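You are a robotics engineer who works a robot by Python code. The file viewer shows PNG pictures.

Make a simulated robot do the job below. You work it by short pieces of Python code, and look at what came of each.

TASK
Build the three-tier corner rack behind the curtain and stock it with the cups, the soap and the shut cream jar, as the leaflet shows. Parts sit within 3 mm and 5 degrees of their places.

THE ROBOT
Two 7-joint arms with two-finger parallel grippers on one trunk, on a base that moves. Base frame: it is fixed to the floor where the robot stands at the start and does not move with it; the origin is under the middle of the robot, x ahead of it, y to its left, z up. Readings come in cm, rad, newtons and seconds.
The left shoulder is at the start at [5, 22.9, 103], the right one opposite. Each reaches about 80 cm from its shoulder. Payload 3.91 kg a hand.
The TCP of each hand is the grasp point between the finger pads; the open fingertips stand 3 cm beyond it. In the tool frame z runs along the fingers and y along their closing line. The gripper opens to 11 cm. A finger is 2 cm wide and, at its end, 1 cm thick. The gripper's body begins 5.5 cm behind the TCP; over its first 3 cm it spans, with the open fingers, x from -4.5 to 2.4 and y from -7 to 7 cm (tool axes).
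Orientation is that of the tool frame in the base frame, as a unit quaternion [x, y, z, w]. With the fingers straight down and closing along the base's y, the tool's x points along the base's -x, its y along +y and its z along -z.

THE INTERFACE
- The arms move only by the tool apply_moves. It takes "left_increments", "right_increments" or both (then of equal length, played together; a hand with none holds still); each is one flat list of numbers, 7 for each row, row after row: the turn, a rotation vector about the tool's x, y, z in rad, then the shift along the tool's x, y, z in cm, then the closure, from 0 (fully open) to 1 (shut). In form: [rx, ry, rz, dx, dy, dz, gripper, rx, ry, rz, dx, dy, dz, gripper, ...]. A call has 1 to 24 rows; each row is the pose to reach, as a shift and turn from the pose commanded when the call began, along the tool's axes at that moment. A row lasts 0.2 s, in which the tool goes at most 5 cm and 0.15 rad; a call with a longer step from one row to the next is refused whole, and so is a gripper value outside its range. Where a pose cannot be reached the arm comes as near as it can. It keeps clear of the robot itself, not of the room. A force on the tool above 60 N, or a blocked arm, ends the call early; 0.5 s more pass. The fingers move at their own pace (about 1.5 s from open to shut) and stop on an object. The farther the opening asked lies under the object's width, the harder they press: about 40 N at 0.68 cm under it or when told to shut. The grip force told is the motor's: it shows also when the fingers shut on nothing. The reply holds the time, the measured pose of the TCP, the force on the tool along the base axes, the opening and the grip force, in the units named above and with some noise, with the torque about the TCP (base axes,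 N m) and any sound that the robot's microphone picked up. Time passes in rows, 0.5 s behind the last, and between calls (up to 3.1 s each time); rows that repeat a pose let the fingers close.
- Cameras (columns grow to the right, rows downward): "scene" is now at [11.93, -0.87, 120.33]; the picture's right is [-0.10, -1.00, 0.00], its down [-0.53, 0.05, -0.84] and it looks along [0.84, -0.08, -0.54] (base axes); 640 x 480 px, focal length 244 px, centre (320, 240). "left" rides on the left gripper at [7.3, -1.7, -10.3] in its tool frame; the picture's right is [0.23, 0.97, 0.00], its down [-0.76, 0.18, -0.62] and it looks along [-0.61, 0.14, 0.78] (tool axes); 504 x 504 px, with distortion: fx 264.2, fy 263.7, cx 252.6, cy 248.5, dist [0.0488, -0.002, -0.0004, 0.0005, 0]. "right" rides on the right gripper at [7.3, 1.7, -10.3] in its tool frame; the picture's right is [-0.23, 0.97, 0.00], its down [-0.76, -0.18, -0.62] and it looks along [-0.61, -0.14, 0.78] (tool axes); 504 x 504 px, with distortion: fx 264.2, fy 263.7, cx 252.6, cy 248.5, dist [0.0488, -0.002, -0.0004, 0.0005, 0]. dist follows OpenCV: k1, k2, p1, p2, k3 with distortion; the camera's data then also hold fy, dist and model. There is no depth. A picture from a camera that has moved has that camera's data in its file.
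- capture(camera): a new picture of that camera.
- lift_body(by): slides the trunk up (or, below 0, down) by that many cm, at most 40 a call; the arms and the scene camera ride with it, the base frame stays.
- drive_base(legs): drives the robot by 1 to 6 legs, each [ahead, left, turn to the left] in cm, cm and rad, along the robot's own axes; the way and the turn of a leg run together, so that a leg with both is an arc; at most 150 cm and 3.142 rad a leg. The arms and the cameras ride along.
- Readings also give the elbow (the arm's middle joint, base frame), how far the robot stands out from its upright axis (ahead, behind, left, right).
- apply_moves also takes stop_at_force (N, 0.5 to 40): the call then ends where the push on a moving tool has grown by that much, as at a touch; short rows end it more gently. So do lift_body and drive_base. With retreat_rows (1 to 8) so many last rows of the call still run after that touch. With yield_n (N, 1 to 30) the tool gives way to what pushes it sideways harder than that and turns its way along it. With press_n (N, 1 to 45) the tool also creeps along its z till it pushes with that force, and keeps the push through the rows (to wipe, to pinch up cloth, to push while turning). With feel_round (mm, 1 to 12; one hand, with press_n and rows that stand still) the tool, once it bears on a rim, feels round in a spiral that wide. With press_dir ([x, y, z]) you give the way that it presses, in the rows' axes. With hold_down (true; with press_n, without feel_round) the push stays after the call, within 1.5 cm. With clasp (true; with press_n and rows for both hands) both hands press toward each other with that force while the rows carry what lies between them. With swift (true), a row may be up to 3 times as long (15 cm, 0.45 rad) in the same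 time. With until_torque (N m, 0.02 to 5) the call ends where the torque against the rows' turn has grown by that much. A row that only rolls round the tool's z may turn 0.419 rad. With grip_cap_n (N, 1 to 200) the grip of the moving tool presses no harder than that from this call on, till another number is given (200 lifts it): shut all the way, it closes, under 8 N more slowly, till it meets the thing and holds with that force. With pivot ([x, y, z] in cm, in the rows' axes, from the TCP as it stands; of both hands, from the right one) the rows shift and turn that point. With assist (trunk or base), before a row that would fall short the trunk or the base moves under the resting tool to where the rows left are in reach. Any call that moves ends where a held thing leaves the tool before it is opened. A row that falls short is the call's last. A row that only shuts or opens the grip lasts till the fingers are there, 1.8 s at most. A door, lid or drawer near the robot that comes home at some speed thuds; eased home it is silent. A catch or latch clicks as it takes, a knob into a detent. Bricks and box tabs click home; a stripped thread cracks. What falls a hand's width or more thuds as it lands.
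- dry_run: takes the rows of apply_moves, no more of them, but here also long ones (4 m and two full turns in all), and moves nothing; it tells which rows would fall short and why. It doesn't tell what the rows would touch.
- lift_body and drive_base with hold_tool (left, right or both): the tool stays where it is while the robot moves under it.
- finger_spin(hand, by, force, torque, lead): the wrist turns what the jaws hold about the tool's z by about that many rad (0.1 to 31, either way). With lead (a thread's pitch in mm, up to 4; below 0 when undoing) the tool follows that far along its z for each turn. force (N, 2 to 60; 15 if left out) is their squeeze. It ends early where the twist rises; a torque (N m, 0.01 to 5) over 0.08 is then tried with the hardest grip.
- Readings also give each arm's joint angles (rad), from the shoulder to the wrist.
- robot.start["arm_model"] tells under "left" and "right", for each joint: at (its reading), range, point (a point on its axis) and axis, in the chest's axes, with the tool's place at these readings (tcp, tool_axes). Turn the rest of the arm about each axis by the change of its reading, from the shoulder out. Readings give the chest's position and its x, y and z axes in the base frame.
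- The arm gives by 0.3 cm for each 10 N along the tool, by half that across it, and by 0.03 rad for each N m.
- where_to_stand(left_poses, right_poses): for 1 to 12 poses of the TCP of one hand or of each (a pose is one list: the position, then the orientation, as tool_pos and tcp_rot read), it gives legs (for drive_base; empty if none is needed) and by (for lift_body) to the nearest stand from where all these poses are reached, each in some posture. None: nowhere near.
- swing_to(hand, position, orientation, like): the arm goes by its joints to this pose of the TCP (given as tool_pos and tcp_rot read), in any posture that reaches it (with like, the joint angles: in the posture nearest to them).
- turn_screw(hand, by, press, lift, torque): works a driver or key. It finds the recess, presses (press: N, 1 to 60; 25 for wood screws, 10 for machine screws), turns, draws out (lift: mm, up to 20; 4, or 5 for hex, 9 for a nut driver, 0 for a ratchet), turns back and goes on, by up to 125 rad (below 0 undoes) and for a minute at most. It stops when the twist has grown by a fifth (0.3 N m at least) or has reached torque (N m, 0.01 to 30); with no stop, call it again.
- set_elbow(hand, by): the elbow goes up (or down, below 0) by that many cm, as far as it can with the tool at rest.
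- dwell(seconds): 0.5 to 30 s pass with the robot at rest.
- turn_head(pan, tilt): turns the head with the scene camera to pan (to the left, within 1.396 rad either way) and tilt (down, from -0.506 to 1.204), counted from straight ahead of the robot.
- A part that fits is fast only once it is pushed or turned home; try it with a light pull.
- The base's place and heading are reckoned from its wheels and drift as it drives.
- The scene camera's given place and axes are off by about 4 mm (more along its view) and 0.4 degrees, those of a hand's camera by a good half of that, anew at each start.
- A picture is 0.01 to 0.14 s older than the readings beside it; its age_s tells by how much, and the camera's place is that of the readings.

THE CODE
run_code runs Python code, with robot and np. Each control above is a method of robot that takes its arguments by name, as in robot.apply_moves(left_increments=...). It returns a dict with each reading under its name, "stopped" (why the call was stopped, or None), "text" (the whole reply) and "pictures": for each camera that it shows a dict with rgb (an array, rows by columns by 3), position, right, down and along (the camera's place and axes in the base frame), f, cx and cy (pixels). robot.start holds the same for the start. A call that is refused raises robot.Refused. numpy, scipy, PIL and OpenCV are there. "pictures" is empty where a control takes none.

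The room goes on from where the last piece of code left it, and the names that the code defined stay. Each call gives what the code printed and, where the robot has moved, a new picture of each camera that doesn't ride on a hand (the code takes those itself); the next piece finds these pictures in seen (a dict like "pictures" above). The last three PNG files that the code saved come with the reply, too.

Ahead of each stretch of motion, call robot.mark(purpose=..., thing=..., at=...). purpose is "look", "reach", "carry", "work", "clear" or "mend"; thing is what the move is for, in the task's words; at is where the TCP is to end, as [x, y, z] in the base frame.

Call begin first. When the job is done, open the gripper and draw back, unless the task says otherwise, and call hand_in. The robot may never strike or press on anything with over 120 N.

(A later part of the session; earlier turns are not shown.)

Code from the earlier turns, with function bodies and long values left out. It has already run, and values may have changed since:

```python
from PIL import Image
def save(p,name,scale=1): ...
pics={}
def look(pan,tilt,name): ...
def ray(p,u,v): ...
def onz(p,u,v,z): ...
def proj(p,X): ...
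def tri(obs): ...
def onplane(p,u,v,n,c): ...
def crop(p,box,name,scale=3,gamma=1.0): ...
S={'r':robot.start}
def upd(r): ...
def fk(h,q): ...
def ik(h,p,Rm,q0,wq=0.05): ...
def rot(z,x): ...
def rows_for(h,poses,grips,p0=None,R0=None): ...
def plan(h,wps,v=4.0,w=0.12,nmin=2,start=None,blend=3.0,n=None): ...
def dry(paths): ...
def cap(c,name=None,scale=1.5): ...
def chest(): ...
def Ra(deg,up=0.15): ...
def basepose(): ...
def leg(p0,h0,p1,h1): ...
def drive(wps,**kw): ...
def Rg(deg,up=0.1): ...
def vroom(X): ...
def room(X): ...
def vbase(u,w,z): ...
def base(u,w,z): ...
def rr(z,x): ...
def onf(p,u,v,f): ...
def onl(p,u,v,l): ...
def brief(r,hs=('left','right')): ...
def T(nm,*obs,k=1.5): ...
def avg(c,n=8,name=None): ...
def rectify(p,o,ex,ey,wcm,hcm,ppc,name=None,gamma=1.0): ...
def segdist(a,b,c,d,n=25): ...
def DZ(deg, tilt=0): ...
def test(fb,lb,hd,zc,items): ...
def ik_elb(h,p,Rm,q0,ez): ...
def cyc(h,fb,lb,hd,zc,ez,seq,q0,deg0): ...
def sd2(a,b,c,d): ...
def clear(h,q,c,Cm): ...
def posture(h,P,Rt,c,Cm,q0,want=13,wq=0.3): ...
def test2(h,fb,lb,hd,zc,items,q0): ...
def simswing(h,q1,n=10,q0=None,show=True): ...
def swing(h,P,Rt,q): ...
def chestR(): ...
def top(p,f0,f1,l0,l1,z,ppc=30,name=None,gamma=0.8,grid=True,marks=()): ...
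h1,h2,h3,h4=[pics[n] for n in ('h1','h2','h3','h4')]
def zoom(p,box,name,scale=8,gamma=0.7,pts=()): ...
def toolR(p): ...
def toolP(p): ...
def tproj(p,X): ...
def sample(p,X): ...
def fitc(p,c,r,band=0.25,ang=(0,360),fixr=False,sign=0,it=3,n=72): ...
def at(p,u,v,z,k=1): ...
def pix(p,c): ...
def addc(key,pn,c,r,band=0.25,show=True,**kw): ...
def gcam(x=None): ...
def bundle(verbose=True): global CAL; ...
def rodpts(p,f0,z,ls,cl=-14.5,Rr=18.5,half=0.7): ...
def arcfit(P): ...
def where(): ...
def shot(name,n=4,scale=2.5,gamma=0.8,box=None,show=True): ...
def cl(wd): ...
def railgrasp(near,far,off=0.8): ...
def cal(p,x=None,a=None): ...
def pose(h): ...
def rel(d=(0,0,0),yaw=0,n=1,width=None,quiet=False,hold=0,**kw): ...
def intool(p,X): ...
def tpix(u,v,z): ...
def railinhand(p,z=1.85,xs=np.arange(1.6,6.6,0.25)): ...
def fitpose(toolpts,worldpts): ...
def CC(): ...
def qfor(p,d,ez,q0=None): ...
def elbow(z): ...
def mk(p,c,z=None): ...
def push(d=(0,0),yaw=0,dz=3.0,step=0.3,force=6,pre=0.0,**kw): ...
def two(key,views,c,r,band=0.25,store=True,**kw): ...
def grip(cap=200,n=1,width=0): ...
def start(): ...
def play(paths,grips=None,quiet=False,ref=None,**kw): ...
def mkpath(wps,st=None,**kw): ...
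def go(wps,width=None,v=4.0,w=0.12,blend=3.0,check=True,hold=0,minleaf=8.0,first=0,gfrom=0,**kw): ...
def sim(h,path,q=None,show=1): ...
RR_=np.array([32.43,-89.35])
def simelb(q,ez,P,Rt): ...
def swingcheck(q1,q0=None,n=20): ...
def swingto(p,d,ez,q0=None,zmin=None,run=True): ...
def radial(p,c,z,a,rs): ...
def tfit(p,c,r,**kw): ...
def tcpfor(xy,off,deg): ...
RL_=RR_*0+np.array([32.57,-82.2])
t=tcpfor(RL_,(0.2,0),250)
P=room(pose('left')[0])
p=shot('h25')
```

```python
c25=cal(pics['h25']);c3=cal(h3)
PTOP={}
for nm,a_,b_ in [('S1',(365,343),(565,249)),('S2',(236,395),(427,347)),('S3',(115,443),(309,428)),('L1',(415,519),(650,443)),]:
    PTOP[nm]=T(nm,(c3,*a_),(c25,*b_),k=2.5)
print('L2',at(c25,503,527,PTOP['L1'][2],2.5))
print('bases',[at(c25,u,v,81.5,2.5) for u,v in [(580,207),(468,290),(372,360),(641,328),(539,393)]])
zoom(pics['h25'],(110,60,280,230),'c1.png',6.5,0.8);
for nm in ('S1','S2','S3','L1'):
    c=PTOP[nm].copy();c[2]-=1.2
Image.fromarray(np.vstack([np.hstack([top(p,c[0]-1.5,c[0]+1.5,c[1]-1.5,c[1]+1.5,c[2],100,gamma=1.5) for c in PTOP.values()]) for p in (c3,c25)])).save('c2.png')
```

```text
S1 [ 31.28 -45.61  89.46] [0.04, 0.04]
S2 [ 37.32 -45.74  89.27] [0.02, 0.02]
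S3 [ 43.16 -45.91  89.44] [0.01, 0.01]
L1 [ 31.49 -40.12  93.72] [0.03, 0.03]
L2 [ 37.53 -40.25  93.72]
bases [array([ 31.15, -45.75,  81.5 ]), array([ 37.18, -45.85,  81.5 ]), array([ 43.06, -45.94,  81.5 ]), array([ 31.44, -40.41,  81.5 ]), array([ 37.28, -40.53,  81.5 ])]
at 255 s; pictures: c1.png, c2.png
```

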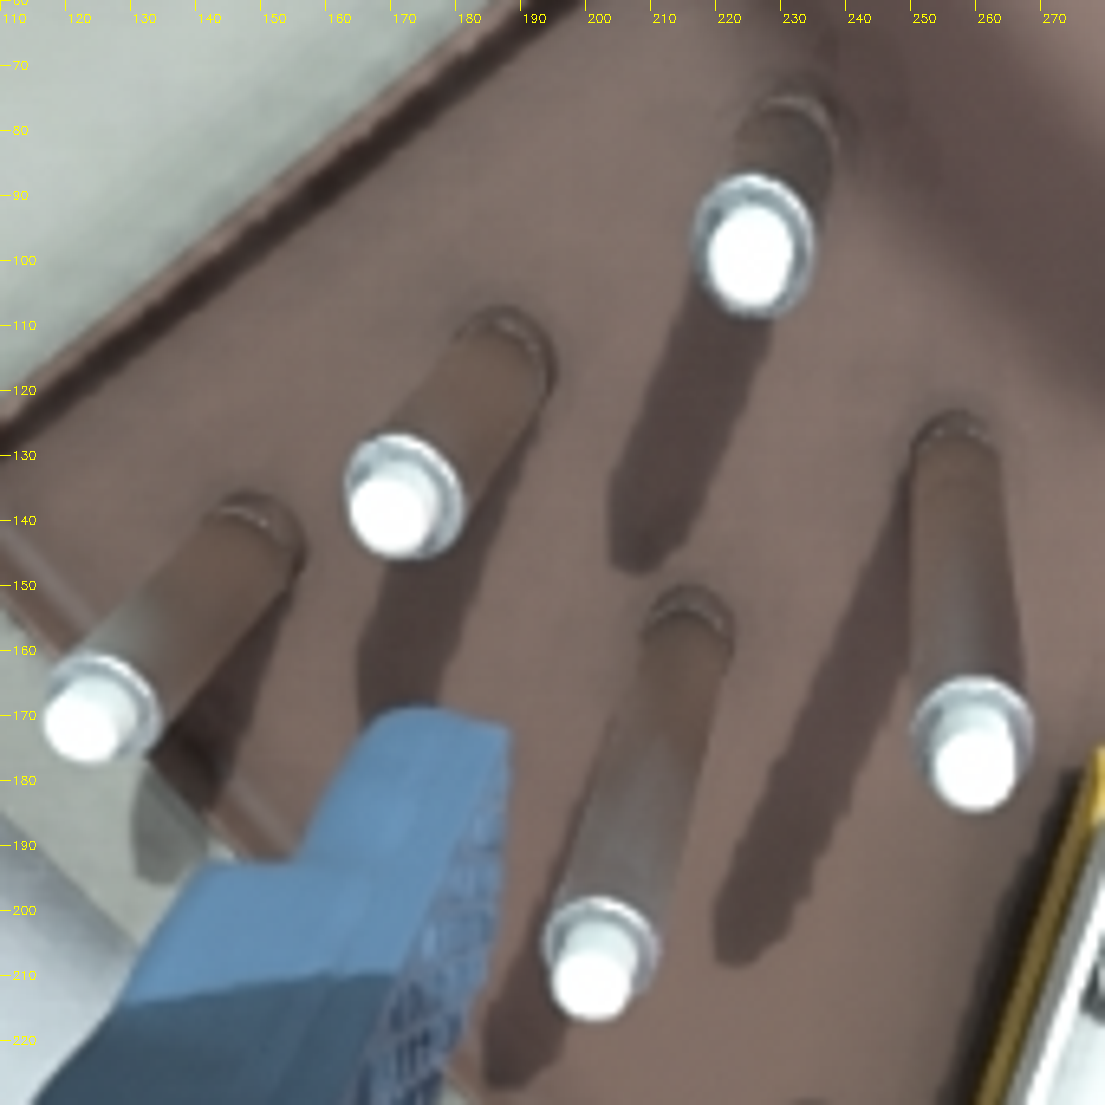

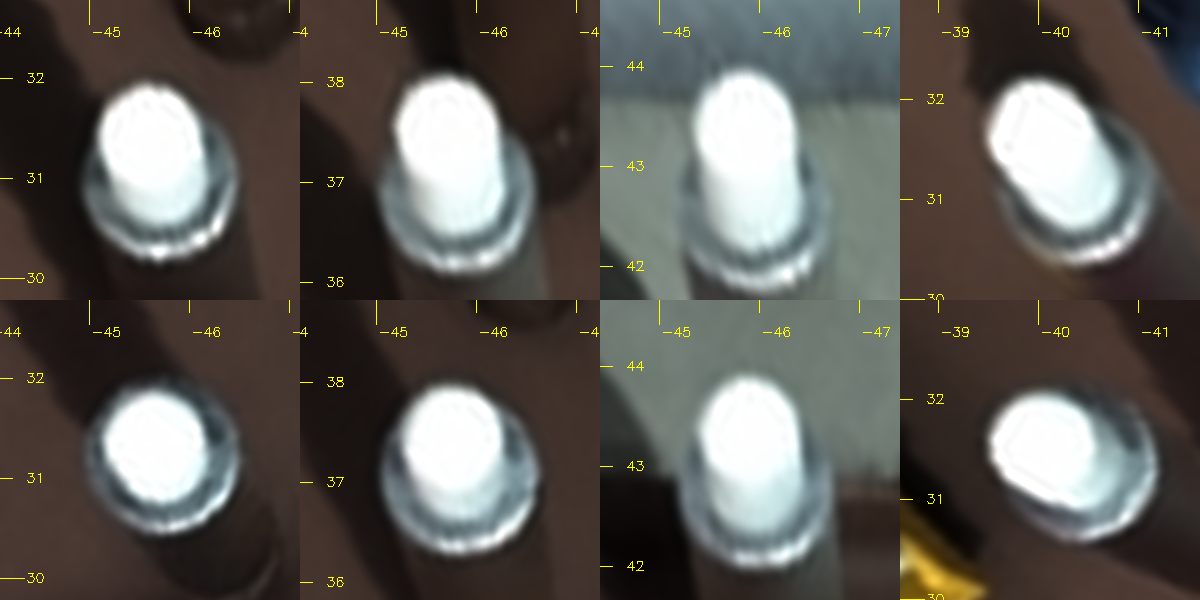

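```python
def pickpost(xy,zg,name,deg=225,lift=14,via=None):
    r=go((via or [])+[((*xy,zg+5.5),deg),((*xy,zg),deg)],width=3.6,v=3,hold=1)
    d=np.array(xy)-room(pose('left')[0])[:2]
    if np.linalg.norm(d)>0.08: r=rel((d[0],d[1],0),width=0,hold=2,grip_cap_n=200)
    else: r=grip(200)
    p=shot(name,show=False);return p
p=pickpost((31.5,-40.17),92.0,'h26')
print(intool(p,(31.47,-40.25,80.45)))
zoom(p,(200,90,320,260),'c1.png',6,0.6);
```

```text
sim 5 [ 31.5  -40.17  92.  ] elb [  3.34 -31.89 117.55] q [ 1.95  1.99 -2.13  1.52 -1.72  1.36 -2.  ] e0.00 leaf 23.8 least 23.8
t=256.9 stopped=None
 left: room [ 31.46 -40.05  92.06] F [-0.06  0.19  0.9 ] w 3.6 gf 0.1 elbow [  3.17 -31.83 117.47] q [ 1.95  2.   -2.12  1.54 -1.73  1.36 -2.  ]
TCP [ 31.39 -40.06  92.06] deg 224.89 tilt mrad [2.82 3.49]
t=257.6 stopped=None
 left: room [ 31.58 -40.24  91.99] F [0.16 0.16 0.2 ] w 1.46 gf 40.1 elbow [  3.53 -31.59 117.18] q [ 1.95  2.   -2.13  1.53 -1.72  1.36 -1.99]
TCP [ 31.59 -40.22  91.95] deg 224.98 tilt mrad [5.04 5.09]
[ 0.19  0.06 11.5 ]
at 258 s; pictures: scene, c1.png
```

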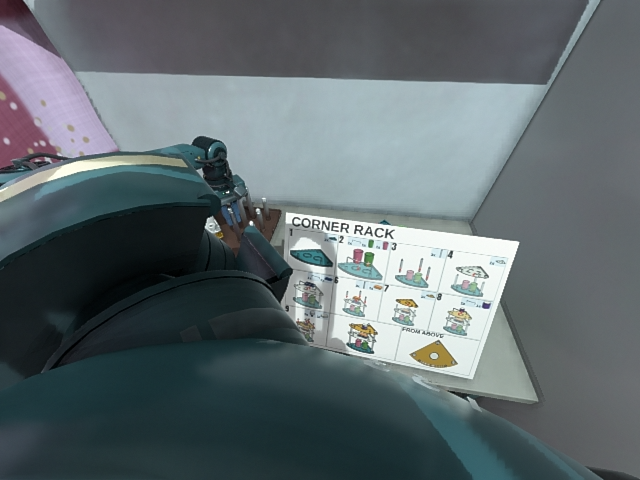

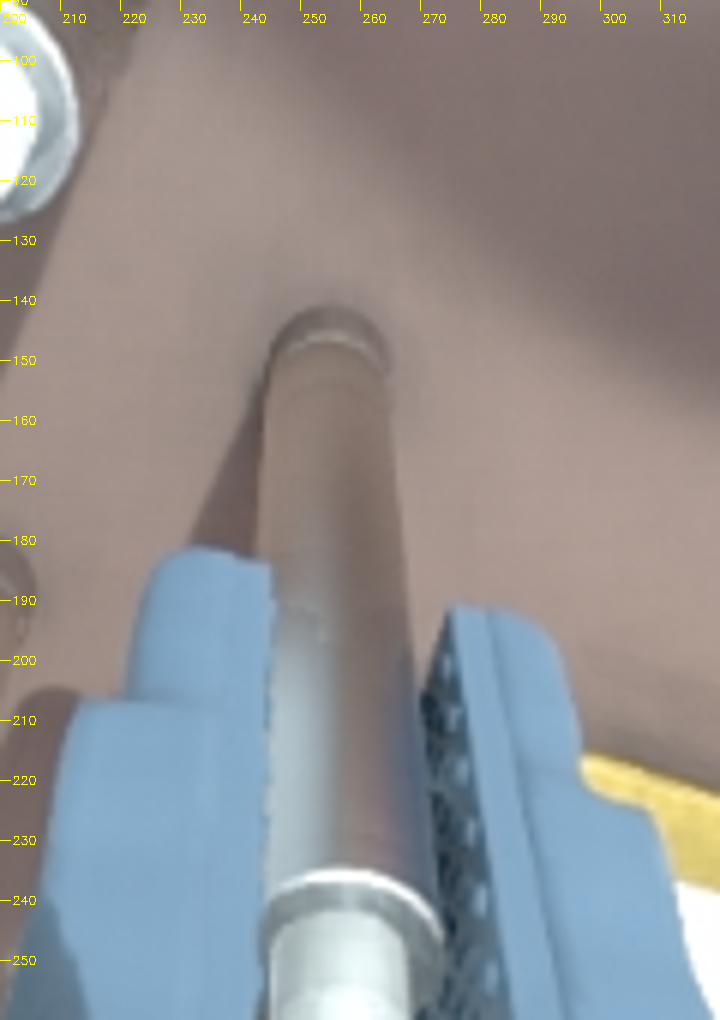

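```python
c2=cal(h2);print('wall',at(c2,400,622,80.2,2.5),at(c2,800,690,80.2,2.5),at(c25,150,360,80.2,2.5))
AP=np.array([42.73,-85.97]);RS=np.array([30.47,-97.76]);LS=np.array([30.96,-73.7])
t=tcpfor(AP,(0.15,0),185)
robot.mark(purpose="carry", thing="long post", at=list(base(*t,93)))
P=room(pose('left')[0])
r=rel((0,0,2.0),n=2,quiet=True)
r=go([((P[0],P[1],105),225),((34,-60,106),210),((*t,105),185),((*t,96.5),185)],blend=5,hold=1)
p=shot('h27')
```

```text
wall [ 51.78 -93.6   80.2 ] [ 51.94 -67.97  80.2 ] [ 52.82 -51.36  80.2 ]
TCP [ 31.44 -40.18  94.19] deg 224.95 tilt mrad [4.12 4.48]
sim 17 [ 42.88 -85.96  96.5 ] elb [ 20.62 -66.45 120.81] q [ 1.52  0.61 -1.8   0.64 -1.38  1.38 -2.27] e0.00 leaf 13.0 least 13.0
t=262.5 stopped=None
 left: room [ 42.93 -85.72  96.28] F [-0.25  0.13 -0.3 ] w 1.46 gf 39.8 elbow [ 20.99 -65.97 120.89] q [ 1.51  0.62 -1.8   0.65 -1.38  1.37 -2.26]
TCP [ 42.95 -85.8   96.22] deg 184.99 tilt mrad [-0.73 -1.87]
at 263 s; pictures: scene, h27.png
```

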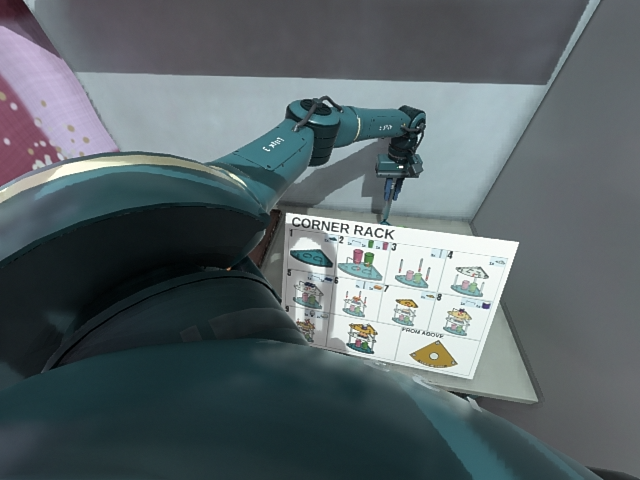

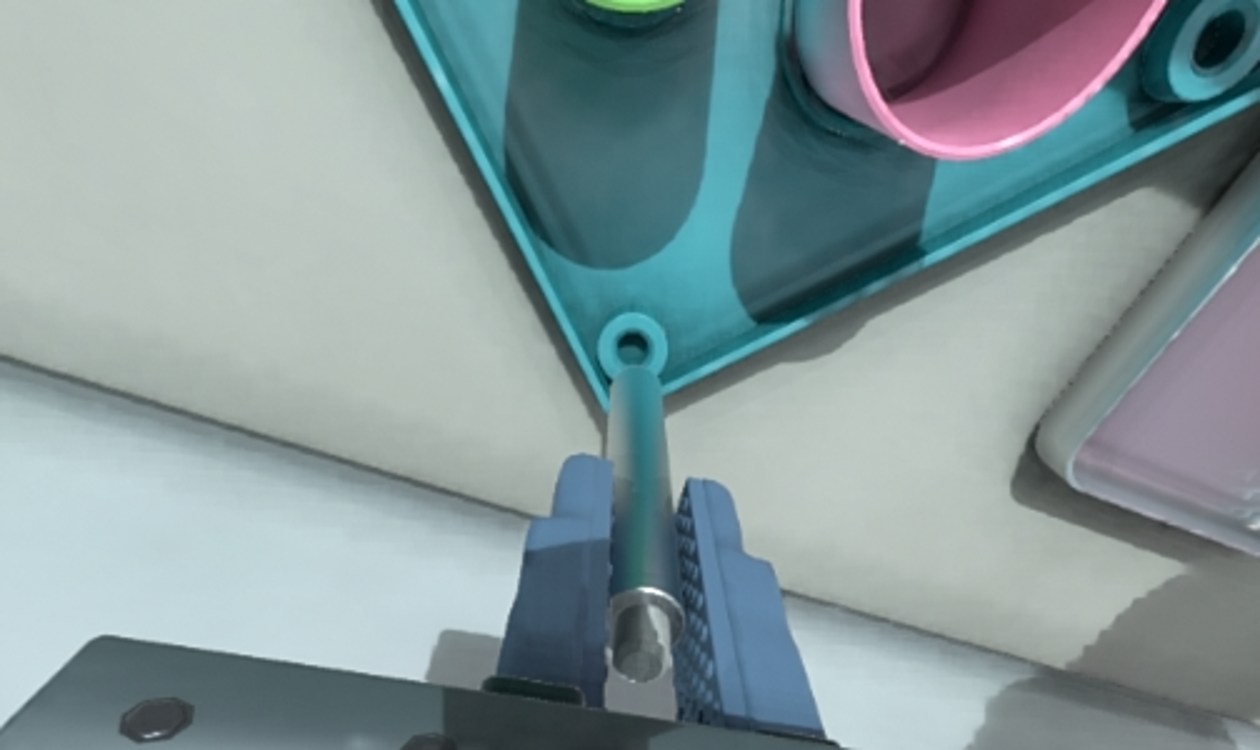

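```python
def tcirc(c,r,n=40):
    a=np.linspace(0,2*np.pi,n,endpoint=False);return proj(gcam(),np.c_[c[0]+r*np.cos(a),c[1]+r*np.sin(a),np.full(n,c[2])])
def wcirc(p,c,r,n=40):
    a=np.linspace(0,2*np.pi,n,endpoint=False);return proj(p,[base(c[0]+r*np.cos(b),c[1]+r*np.sin(b),c[2]) for b in a])
sk=addc('apex','h27',(*AP,82.73),1.2,ang=(50,310))
sh=tfit(p,(0.15,0,-0.85),0.8,band=0.25,ang=(185-100,185+100),fixr=True);print('shoulder',sh)
lo=tfit(p,(0.19,0.05,10.3),0.8,band=0.25,ang=(185-70,185+70),fixr=True);print('low',lo)
a_=zoom(p,(230,118,280,168),None,12,0.7);b_=zoom(p,(230,118,280,168),None,12,0.7,pts=np.r_[tcirc(lo[0],0.8),tcirc(lo[0]+[0,0,1.2],0.5,20)])
c_=zoom(p,(230,228,280,278),None,12,0.7,pts=np.r_[tcirc(sh[0],0.8),tcirc(sh[0]-[0,0,1.2],0.5,20)])
Image.fromarray(np.vstack([np.hstack([a_,b_]),np.hstack([c_,zoom(pics['h26'],(230,118,280,168),None,12,0.7,pts=tcirc(lo[0],0.8))])])).save('c1.png')
print('tip',room(p['P']+p['R'].apply(lo[0]+[0,0,1.2])))
```

```text
apex h27 [ 42.69 -85.97  82.73] r 1.20 e 0.008
shoulder (array([ 0.28,  0.07, -0.85]), 0.8, 0.015643483047160497)
low (array([ 0.02,  0.  , 10.3 ]), 0.8, 0.022592882336246532)
tip [ 42.92 -85.82  84.72]
at 263 s; pictures: c1.png
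```

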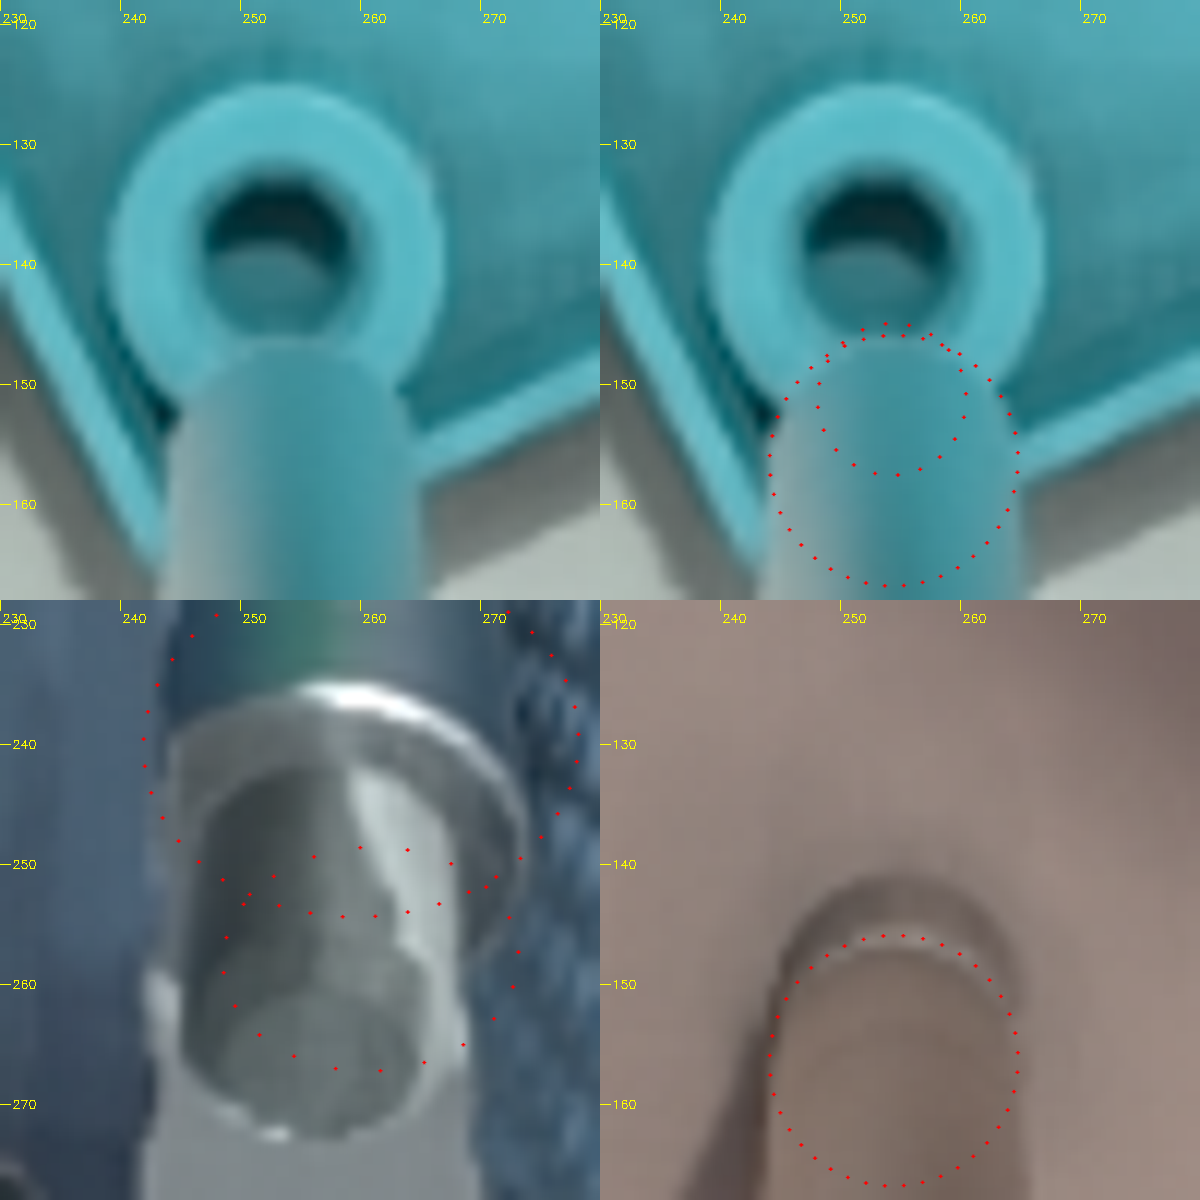

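```python
print('holder foot edge',tpix(254.5,140.9,11.5),'sides',tpix(244.3,150,11.2),tpix(265.3,150,11.2))
for z in (-0.6,-0.85,-1.1): print(z,'shoulder edge',tpix(258.7,235,z),'side',tpix(273.6,248,z),'pin foot edge',tpix(257.5,241.7,z))
for z in (-1.8,-2.05,-2.3): print(z,'pin top far edge',tpix(256,272.8,z),'sides',tpix(245,265,z),tpix(266,267,z))
for z in (10.3,10.5,10.75): print(z,tpix(254.3,146.4,z))
```

```text
holder foot edge [ 0.81 -0.16 11.5 ] sides [ 0.04 -0.82 11.2 ] [ 0.41  0.81 11.2 ]
-0.6 shoulder edge [ 0.39 -0.01 -0.6 ] side [-0.18  0.84 -0.6 ] pin foot edge [ 0.01  0.03 -0.6 ]
-0.85 shoulder edge [ 0.56 -0.06 -0.85] side [ 0.01  0.77 -0.85] pin foot edge [ 0.19 -0.02 -0.85]
-1.1 shoulder edge [ 0.73 -0.11 -1.1 ] side [ 0.19  0.7  -1.1 ] pin foot edge [ 0.37 -0.07 -1.1 ]
-1.8 pin top far edge [-0.79  0.13 -1.8 ] sides [-0.45 -0.44 -1.8 ] [-0.36  0.47 -1.8 ]
-2.05 pin top far edge [-0.56  0.07 -2.05] sides [-0.23 -0.48 -2.05] [-0.14  0.4  -2.05]
-2.3 pin top far edge [-0.33  0.01 -2.3 ] sides [-0.   -0.52 -2.3 ] [ 0.08  0.33 -2.3 ]
10.3 [ 0.76 -0.18 10.3 ]
10.5 [ 0.7  -0.17 10.5 ]
10.75 [ 0.63 -0.14 10.75]
at 263 s; pictures: none, as the robot has not moved
```

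```python
robot.mark(purpose="work", thing="long post", at=list(base(*AP,93)))
r=push((-0.28,-0.13),dz=3.9,step=0.3,force=6,pre=1.2)
p=shot('h28',show=False)
zoom(p,(225,125,285,185),'c1.png',10,0.7);
```

```text
t=265.0 stopped=stopped in row 8 (left hand): the force on the tool changed by as much as was asked; the commanded pose now lies on the row's line, as far along as the tool got
 left: room [ 42.79 -86.02  94.  ] F [-1.14 -0.36 -0.1 ] w 1.46 gf 40.0 elbow [ 20.55 -67.12 119.78] q [ 1.47  0.59 -1.8   0.6  -1.38  1.34 -2.29]
TCP [ 42.8  -86.11  94.08] deg 184.96 tilt mrad [-4.42 -2.62]
torque [-0.01  0.11 -0.01]
at 265 s; pictures: scene, c1.png
```

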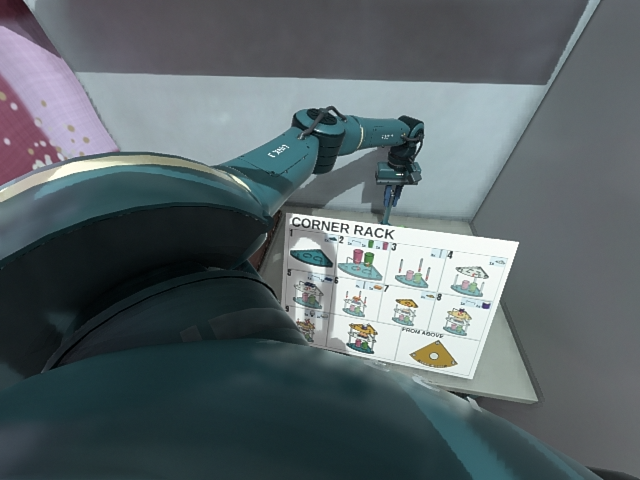

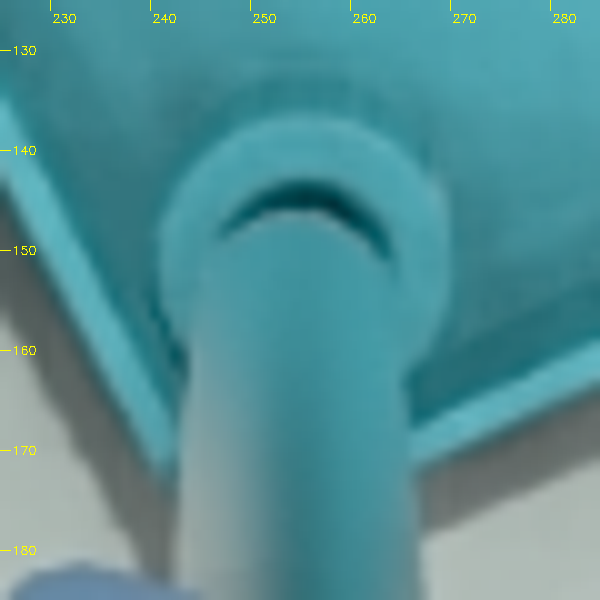

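```python
sk=fitc(p,(*AP,82.73),1.2,0.25,ang=(75,295),fixr=True);print(sk,intool(p,sk[0]))
print(room(p['P']+p['R'].apply([-0.03,-0.02,11.5])))
```

```text
(array([ 42.72, -86.04,  82.73]), 1.2, 0.00850892855987785) [ 0.02  0.1  11.35]
[ 42.78 -86.16  82.58]
at 265 s; pictures: none, as the robot has not moved
```

```python
r=push((-0.06,0.12),dz=1.9,step=0.2,force=20,pre=-0.03)
p=shot('h29',show=False)
zoom(p,(225,125,285,185),'c1.png',10,0.7);
```

```text
t=267.8 stopped=stopped in row 11 (left hand): the force on the tool changed by as much as was asked; the commanded pose now lies on the row's line, as far along as the tool got
 left: room [ 42.56 -86.01  93.31] F [-8.06  2.89  4.3 ] w 1.46 gf 40.3 elbow [ 20.42 -67.04 118.71] q [ 1.45  0.58 -1.8   0.59 -1.38  1.33 -2.29]
  >> heard: snap
TCP [ 42.62 -86.    93.21] deg 184.87 tilt mrad [ 0.74 -1.45]
torque [ 0.05 -0.1  -0.06]
at 268 s; pictures: scene, c1.png
```

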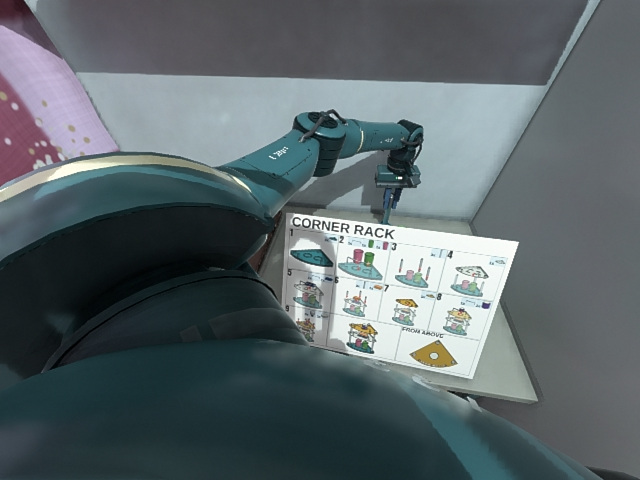

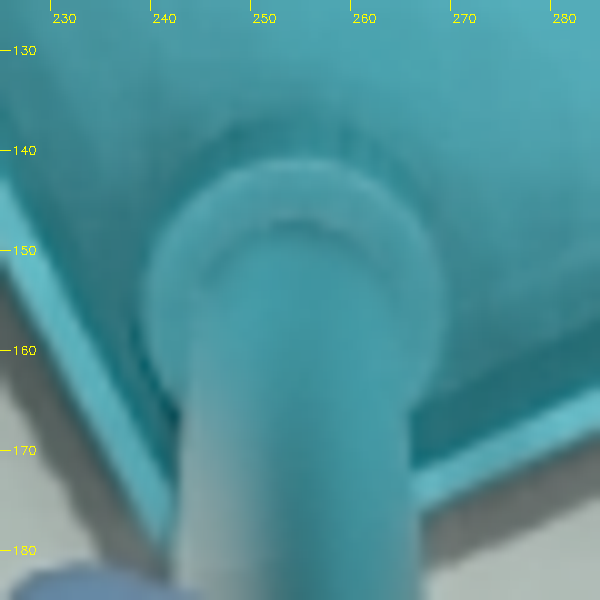

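```python
robot.mark(purpose="clear", thing="long post", at=list(base(42.6,-86,100)))
r=grip(200,width=3.2)
P=room(pose('left')[0])
robot.mark(purpose="mend", thing="rail", at=list(base(25.4,-85.7,87.5)))
r=go([((P[0],P[1],101),185),((27.5,-85,101),262),((26,-85.6,97),269)],blend=4,hold=1,w=0.135)
p=shot('h30')
sim('left',mkpath([((25.4,-85.7,87),269)]),show=0);
```

```text
t=269.4 stopped=None
 left: room [ 42.57 -86.    93.31] F [-0.63  0.01  0.4 ] w 3.18 gf 0.0 elbow [ 20.44 -66.69 119.16] q [ 1.46  0.59 -1.8   0.62 -1.39  1.32 -2.27]
sim 13 [ 26.  -85.6  97. ] elb [ 21.42 -56.97 123.96] q [ 1.66  0.91 -1.91  1.64 -1.53  1.3  -0.11] e0.00 leaf 13.5 least 12.5
t=272.8 stopped=None
 left: room [ 26.15 -85.48  97.07] F [ 0.51  0.06 -0.9 ] w 3.18 gf 0.0 elbow [ 21.48 -56.66 123.78] q [ 1.66  0.92 -1.9   1.64 -1.53  1.31 -0.12]
TCP [ 26.17 -85.5   97.02] deg 269.17 tilt mrad [-3.76 -3.38]
sim 3 [ 25.4 -85.7  87. ] elb [ 21.4  -59.19 119.61] q [ 1.47  0.84 -1.96  1.53 -1.63  1.1  -0.09] e0.00 leaf 8.6 least 8.6
at 273 s; pictures: scene, h30.png
```

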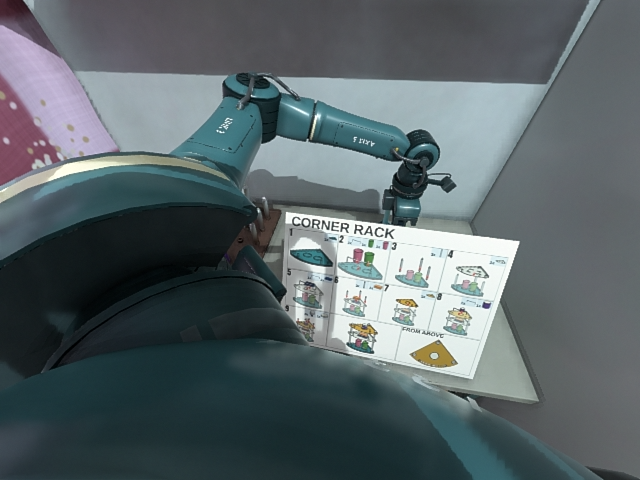

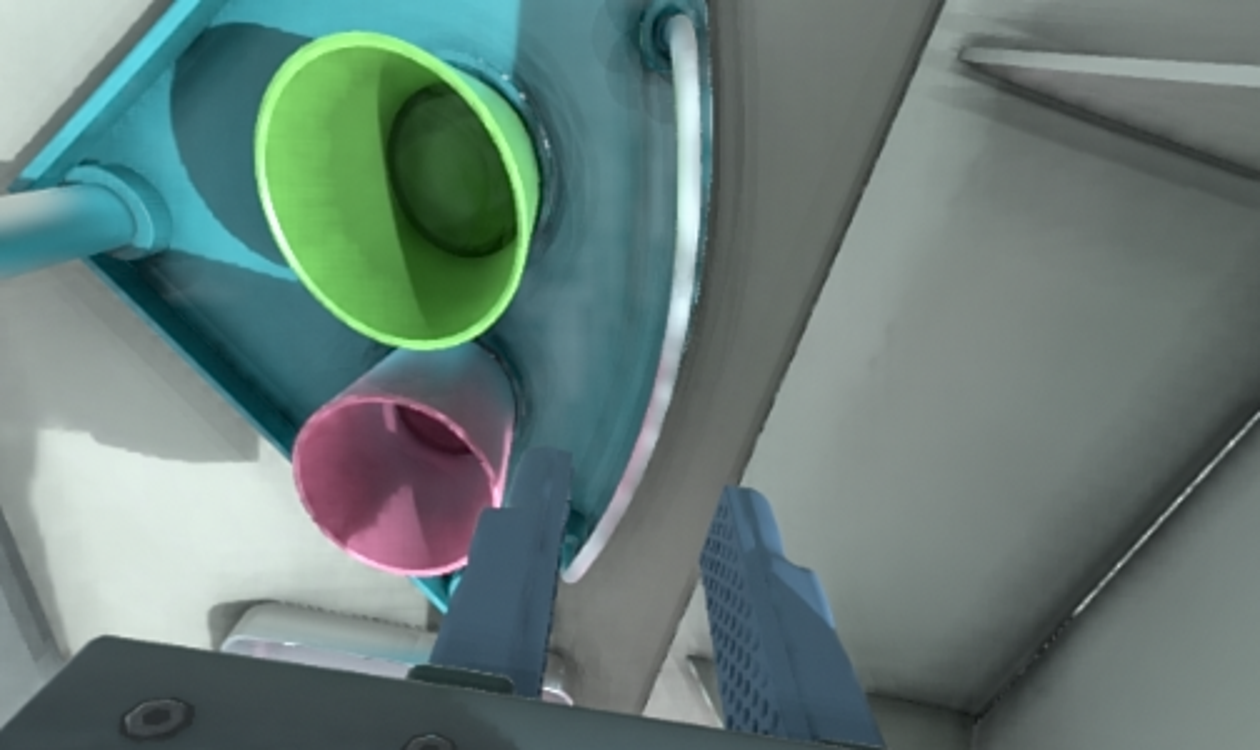

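```python
print(fitc(p,(32.43,-89.33,90.1),2.8,0.2),fitc(p,(32.55,-82.2,90.1),2.8,0.2))
print(arcfit(rodpts(p,25.3,85.7,np.arange(-92,-79,0.5),cl=-85.65,Rr=19.7)))
r=go([((25.36,-85.65,91),268.9),((25.36,-85.65,87.4),268.9)],width=2.4,v=3,hold=1)
d=np.array([25.36,-85.65])-room(pose('left')[0])[:2]
r=rel((d[0],0,0),width=0,hold=2)
r=push(dz=2.0,step=0.2,force=40)
```

```text
(array([ 32.36, -89.35,  90.1 ]), np.float64(2.8269667690583358), 0.005953537095519599) (array([ 32.44, -82.33,  90.1 ]), np.float64(2.7371474184194793), 0.017326625256598893)
(array([ 45.42, -85.88,  20.24]), np.float64(0.008523103734934086))
sim 4 [ 25.36 -85.65  87.4 ] elb [ 21.41 -59.03 119.8 ] q [ 1.48  0.84 -1.96  1.54 -1.63  1.11 -0.09] e0.00 leaf 8.7 least 8.7
t=274.2 stopped=None
 left: room [ 25.59 -85.61  87.58] F [ 0.37 -0.83  1.  ] w 2.36 gf 0.1 elbow [ 21.67 -59.31 120.05] q [ 1.48  0.84 -1.97  1.54 -1.62  1.1  -0.1 ]
TCP [ 25.57 -85.6   87.47] deg 268.96 tilt mrad [-2.08 -3.58]
t=275.5 stopped=None
 left: room [ 25.25 -85.63  87.43] F [3.52 0.81 2.1 ] w 0.43 gf 40.2 elbow [ 21.29 -58.92 119.83] q [ 1.48  0.84 -1.97  1.55 -1.63  1.1  -0.07]
TCP [ 25.29 -85.64  87.43] deg 269.92 tilt mrad [ 1.29 -4.07]
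t=277.9 stopped=None
 left: room [ 25.39 -85.72  86.69] F [ 1.48  6.24 25.8 ] w 0.44 gf 40.0 elbow [ 21.24 -59.37 119.54] q [ 1.46  0.83 -1.96  1.53 -1.64  1.08 -0.07]
TCP [ 25.37 -85.72  86.7 ] deg 269.93 tilt mrad [  5.22 -11.42]
torque [-0.02 -0.02  0.45]
at 278 s; pictures: scene
```

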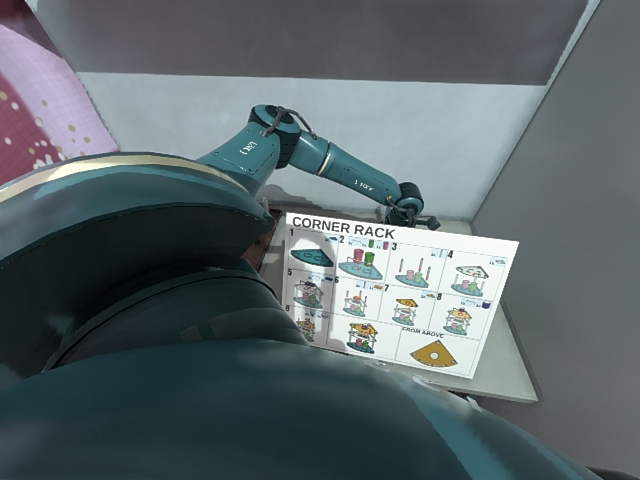

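```python
p=shot('h31',show=False)
c13=cal(pics['h13']);c30=cal(pics['h30'])
for z in (85.0,85.7,86.2):
    print(z,[ (nm,rodpts(q,25.3,z,[-88,-90,-92],cl=-85.65,Rr=19.7)[:,[0,2]].T.round(2).tolist()) for nm,q in (('h13',c13),('h30',c30),('h31',p))])
Image.fromarray(np.hstack([zoom(q,(220,0,320,230),None,4,0.7) for q in (pics['h13'],p)])).save('c1.png')
```

```text
85.0 [('h13', [[25.34, 25.67, 26.21], [0.68, 0.68, 0.68]]), ('h30', [[25.21, 25.54, 26.08], [0.62, 0.66, 0.62]]), ('h31', [[25.26, 25.58, 26.05], [0.64, 0.66, 0.48]])]
85.7 [('h13', [[25.43, 25.73, 26.25], [0.62, 0.64, 0.64]]), ('h30', [[25.29, 25.6, 26.13], [0.62, 0.62, 0.6]]), ('h31', [[25.35, 25.64, 26.11], [0.62, 0.62, 0.48]])]
86.2 [('h13', [[25.48, 25.78, 26.28], [0.6, 0.62, 0.62]]), ('h30', [[25.34, 25.64, 26.17], [0.6, 0.62, 0.6]]), ('h31', [[25.41, 25.7, 26.16], [0.58, 0.58, 0.46]])]
at 278 s; pictures: c1.png
```

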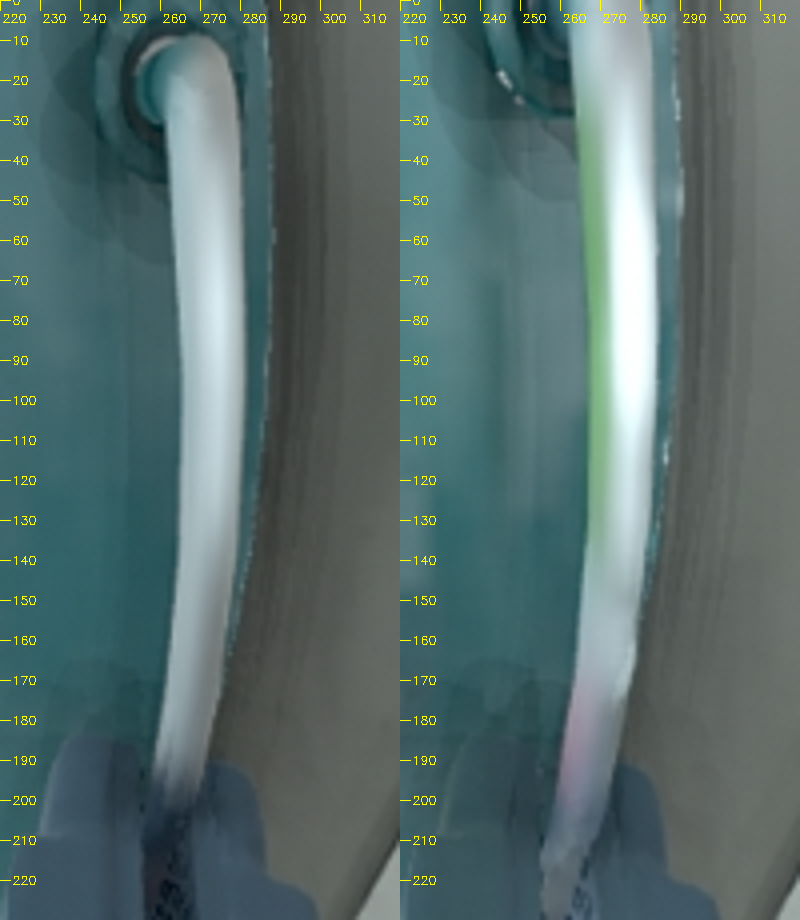

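```python
r=rel((0,0,1.1),n=1,quiet=True)
r=grip(200,width=1.8)
r=go([((25.38,-85.65,89.6),269.5)],v=3,check=False,hold=1)
r=grip(200,width=0)
r=upd(robot.apply_moves(left_increments=[0,0,0,0,0,0.45,1]*9,press_n=45));brief(r,['left']);where()
```

```text
TCP [ 25.41 -85.68  86.76] deg 269.88 tilt mrad [ -1.33 -11.01]
t=279.5 stopped=None
 left: room [ 25.4  -85.72  86.73] F [-1.07  0.71 -0.4 ] w 1.84 gf 0.0 elbow [ 21.39 -59.13 119.52] q [ 1.46  0.84 -1.96  1.53 -1.63  1.09 -0.08]
t=280.5 stopped=None
 left: room [ 25.41 -85.64  89.27] F [-0.29 -0.41  0.1 ] w 1.84 gf 0.0 elbow [ 21.3  -58.59 120.74] q [ 1.51  0.86 -1.95  1.57 -1.61  1.16 -0.09]
TCP [ 25.34 -85.59  89.31] deg 268.98 tilt mrad [-3.06  9.13]
t=281.3 stopped=None
 left: room [ 25.41 -85.65  89.31] F [-0.32  0.   -0.6 ] w 0.0 gf 27.9 elbow [ 21.3  -58.59 120.74] q [ 1.51  0.86 -1.95  1.57 -1.61  1.16 -0.09]
t=283.3 stopped=None
 left: room [ 25.13 -85.6   89.06] F [-3.59 12.6  45.2 ] w 0.0 gf 27.5 elbow [ 21.25 -58.95 120.46] q [ 1.49  0.85 -1.94  1.56 -1.62  1.15 -0.09]
TCP [ 25.17 -85.59  89.01] deg 268.99 tilt mrad [4.83 5.78]
at 283 s; pictures: scene
```

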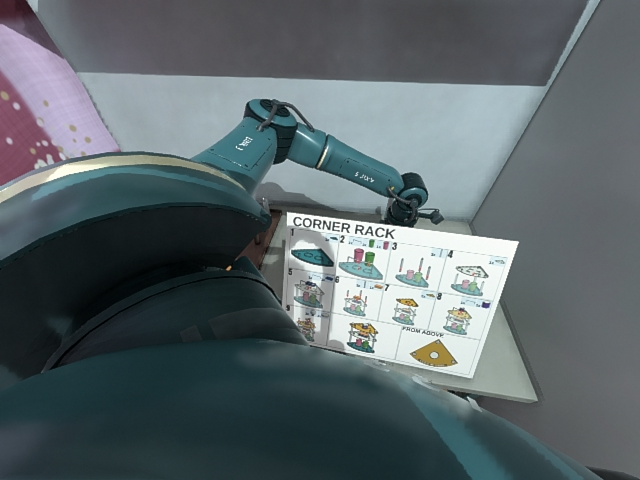

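```python
robot.mark(purpose="reach", thing="long post", at=list(base(37.5,-40.25,92)))
P=room(pose('left')[0])
r=go([((P[0],P[1],100),269),((29,-72,104),255),((34,-55,105),235),((37.4,-40.6,101),225)],width=3.6,gfrom=3,blend=5,hold=1);S['cmd']=None
p=shot('h32',box=(100,50,400,300),scale=3.5)
```

```text
sim 15 [ 37.4 -40.6 101. ] elb [  8.06 -34.12 121.08] q [ 1.83  1.79 -1.85  1.3  -1.62  1.54 -2.07] e0.00 leaf 26.6 least 9.7
t=287.1 stopped=None
 left: room [ 37.81 -40.47  98.94] F [-0.26 -0.19  0.7 ] w 3.59 gf 0.0 elbow [  8.73 -34.34 120.99] q [ 1.78  1.78 -1.87  1.28 -1.59  1.48 -2.09]
TCP [ 37.78 -40.4   98.88] deg 224.71 tilt mrad [-8.92  5.48]
at 287 s; pictures: scene, h32.png
```

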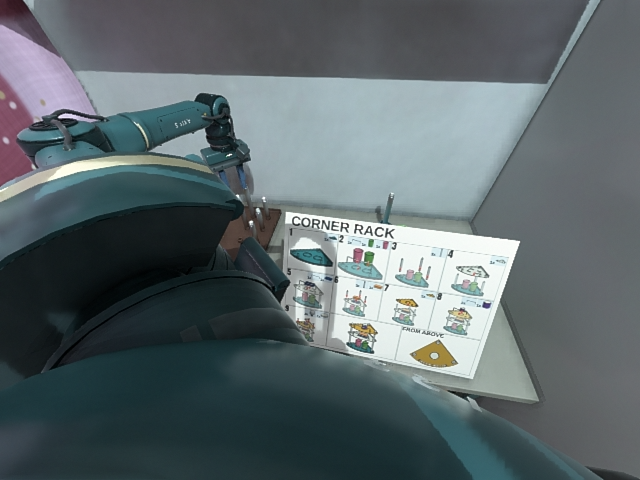

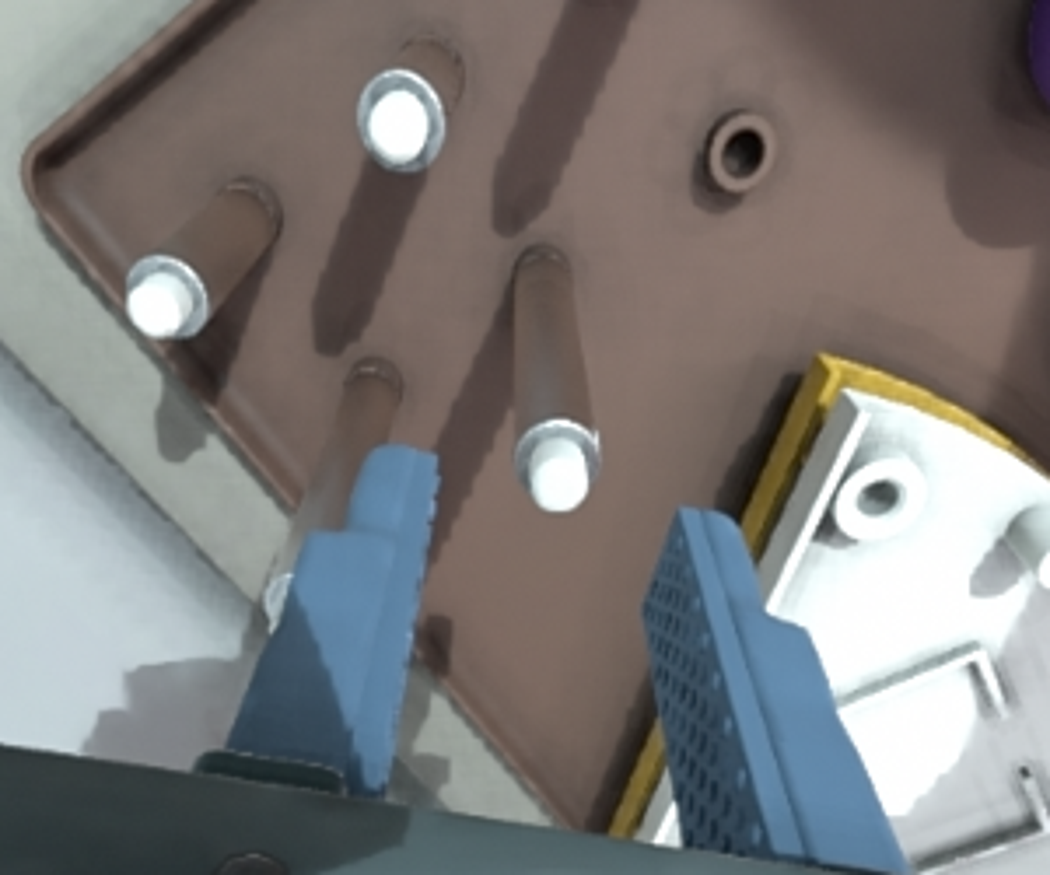

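```python
c=at(p,100+559/3.5,50+485/3.5,94.0);print(c,fitc(p,(c[0],c[1],92.85),0.77,0.2,ang=(130,320)),fitc(p,(31.45,-40.2,81.3),0.82,0.25))
xy=(c[0]-0.03,c[1]-0.03)
r=go([((*xy,97),225),((*xy,92.0),225)],v=3,hold=1)
d=np.array(xy)-room(pose('left')[0])[:2]
if np.linalg.norm(d)>0.1: r=rel((d[0],d[1],0),width=0,hold=2,grip_cap_n=200)
else: r=grip(200)
p=shot('h33',show=False);ZG=room(p['P'])[2]
t=tcpfor(RS,(0,0),225)
robot.mark(purpose="carry", thing="long post", at=list(base(*t,93.2)))
P=room(pose('left')[0])
r=go([((P[0],P[1],94.5),225),((P[0],P[1],105),225),((33,-62,106),225),((*t,105),225),((*t,96.3),225)],blend=4,hold=1)
p=shot('h34')
```

```text
[ 37.52 -40.2   94.  ] (array([ 37.56, -40.09,  92.85]), np.float64(0.8304211616953115), 0.004125148056040732) (array([ 31.62, -40.13,  81.3 ]), np.float64(0.7037328192932332), 0.021364370131242934)
sim 3 [ 37.49 -40.23  92.  ] elb [  9.57 -35.24 121.  ] q [ 1.73  1.74 -2.09  1.23 -1.47  1.22 -2.11] e0.00 leaf 24.8 least 24.8
t=288.4 stopped=None
 left: room [ 37.26 -40.48  91.77] F [ 0.37 -0.83 -0.2 ] w 3.59 gf 0.0 elbow [  9.64 -35.2  121.05] q [ 1.69  1.74 -2.06  1.24 -1.46  1.21 -2.1 ]
TCP [ 37.33 -40.49  91.76] deg 224.76 tilt mrad [-0.73 -2.96]
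t=289.1 stopped=None
 left: room [ 37.46 -40.24  91.83] F [-0.67 -0.21  0.2 ] w 1.47 gf 40.0 elbow [  9.45 -34.97 121.16] q [ 1.69  1.74 -2.06  1.23 -1.46  1.21 -2.1 ]
TCP [ 37.5  -40.25  91.8 ] deg 225.00 tilt mrad [ 2.84 -1.92]
sim 20 [ 30.47 -97.76  96.3 ] elb [ 19.6  -70.22 120.57] q [ 1.51  0.48 -1.73  0.98 -1.51  1.39 -1.09] e0.00 leaf 12.7 least 12.7
t=293.8 stopped=None
 left: room [ 30.67 -97.74  96.91] F [-0.03 -0.22 -1.  ] w 1.47 gf 40.6 elbow [ 19.56 -70.38 121.19] q [ 1.53  0.48 -1.76  0.97 -1.48  1.38 -1.1 ]
TCP [ 30.72 -97.77  96.89] deg 225.04 tilt mrad [ 0.46 -1.28]
at 294 s; pictures: scene, h34.png
```

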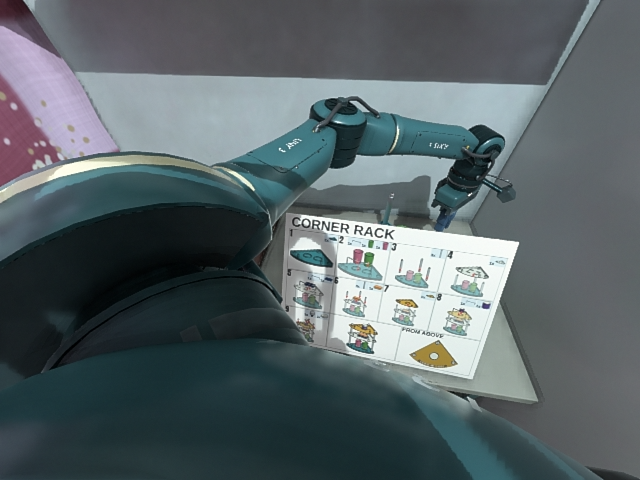

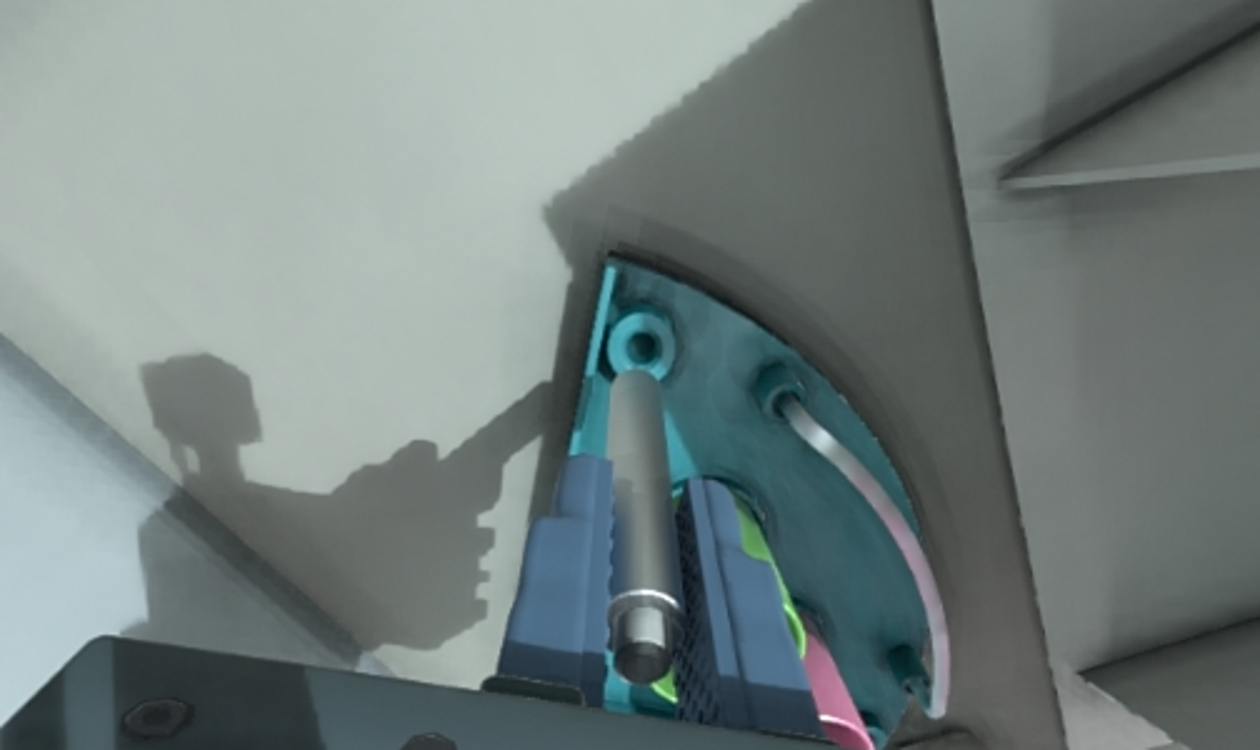

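```python
def degof(p):
    x=vroom(p['R'].apply([1,0,0]));return np.degrees(np.arctan2(x[1],x[0]))%360
def lowend(p,zl):
    d=degof(p);c=np.array([0,0,zl])
    for b in (0.35,0.2): c,r_,e=tfit(p,c,0.78,band=b,ang=(d-80,d+80),fixr=True)
    return c,e
def sock(p,c,half=110,r=1.2):
    d=degof(p);c=np.array(c,float)
    for b in (0.3,0.15): c,r_,e=fitc(p,c,r,b,ang=(d-half,d+half),fixr=True)
    return c,e
c29=cal(pics['h29']);print('first post: seated socket',intool(c29,sock(c29,(*AP,82.73))[0]),'low end',lowend(cal(pics['h27']),10.5))
L=ZG-80.45;lo,e=lowend(p,L-1.0);sk,e2=sock(p,(*RS,82.73),130);print(lo,e,sk,e2)
zoom(p,(230,118,280,168),'c1.png',12,0.7,pts=np.r_[tcirc(lo,0.78),wcirc(p,sk,1.2)]);
```

```text
first post: seated socket [-0.06  0.03 10.48] low end (array([-0.02,  0.03, 10.5 ]), 0.020234204697690016)
[-0.07  0.01 10.35] 0.005394218423287727 [ 30.46 -97.75  82.73] 0.005434387881514818
at 294 s; pictures: c1.png
```

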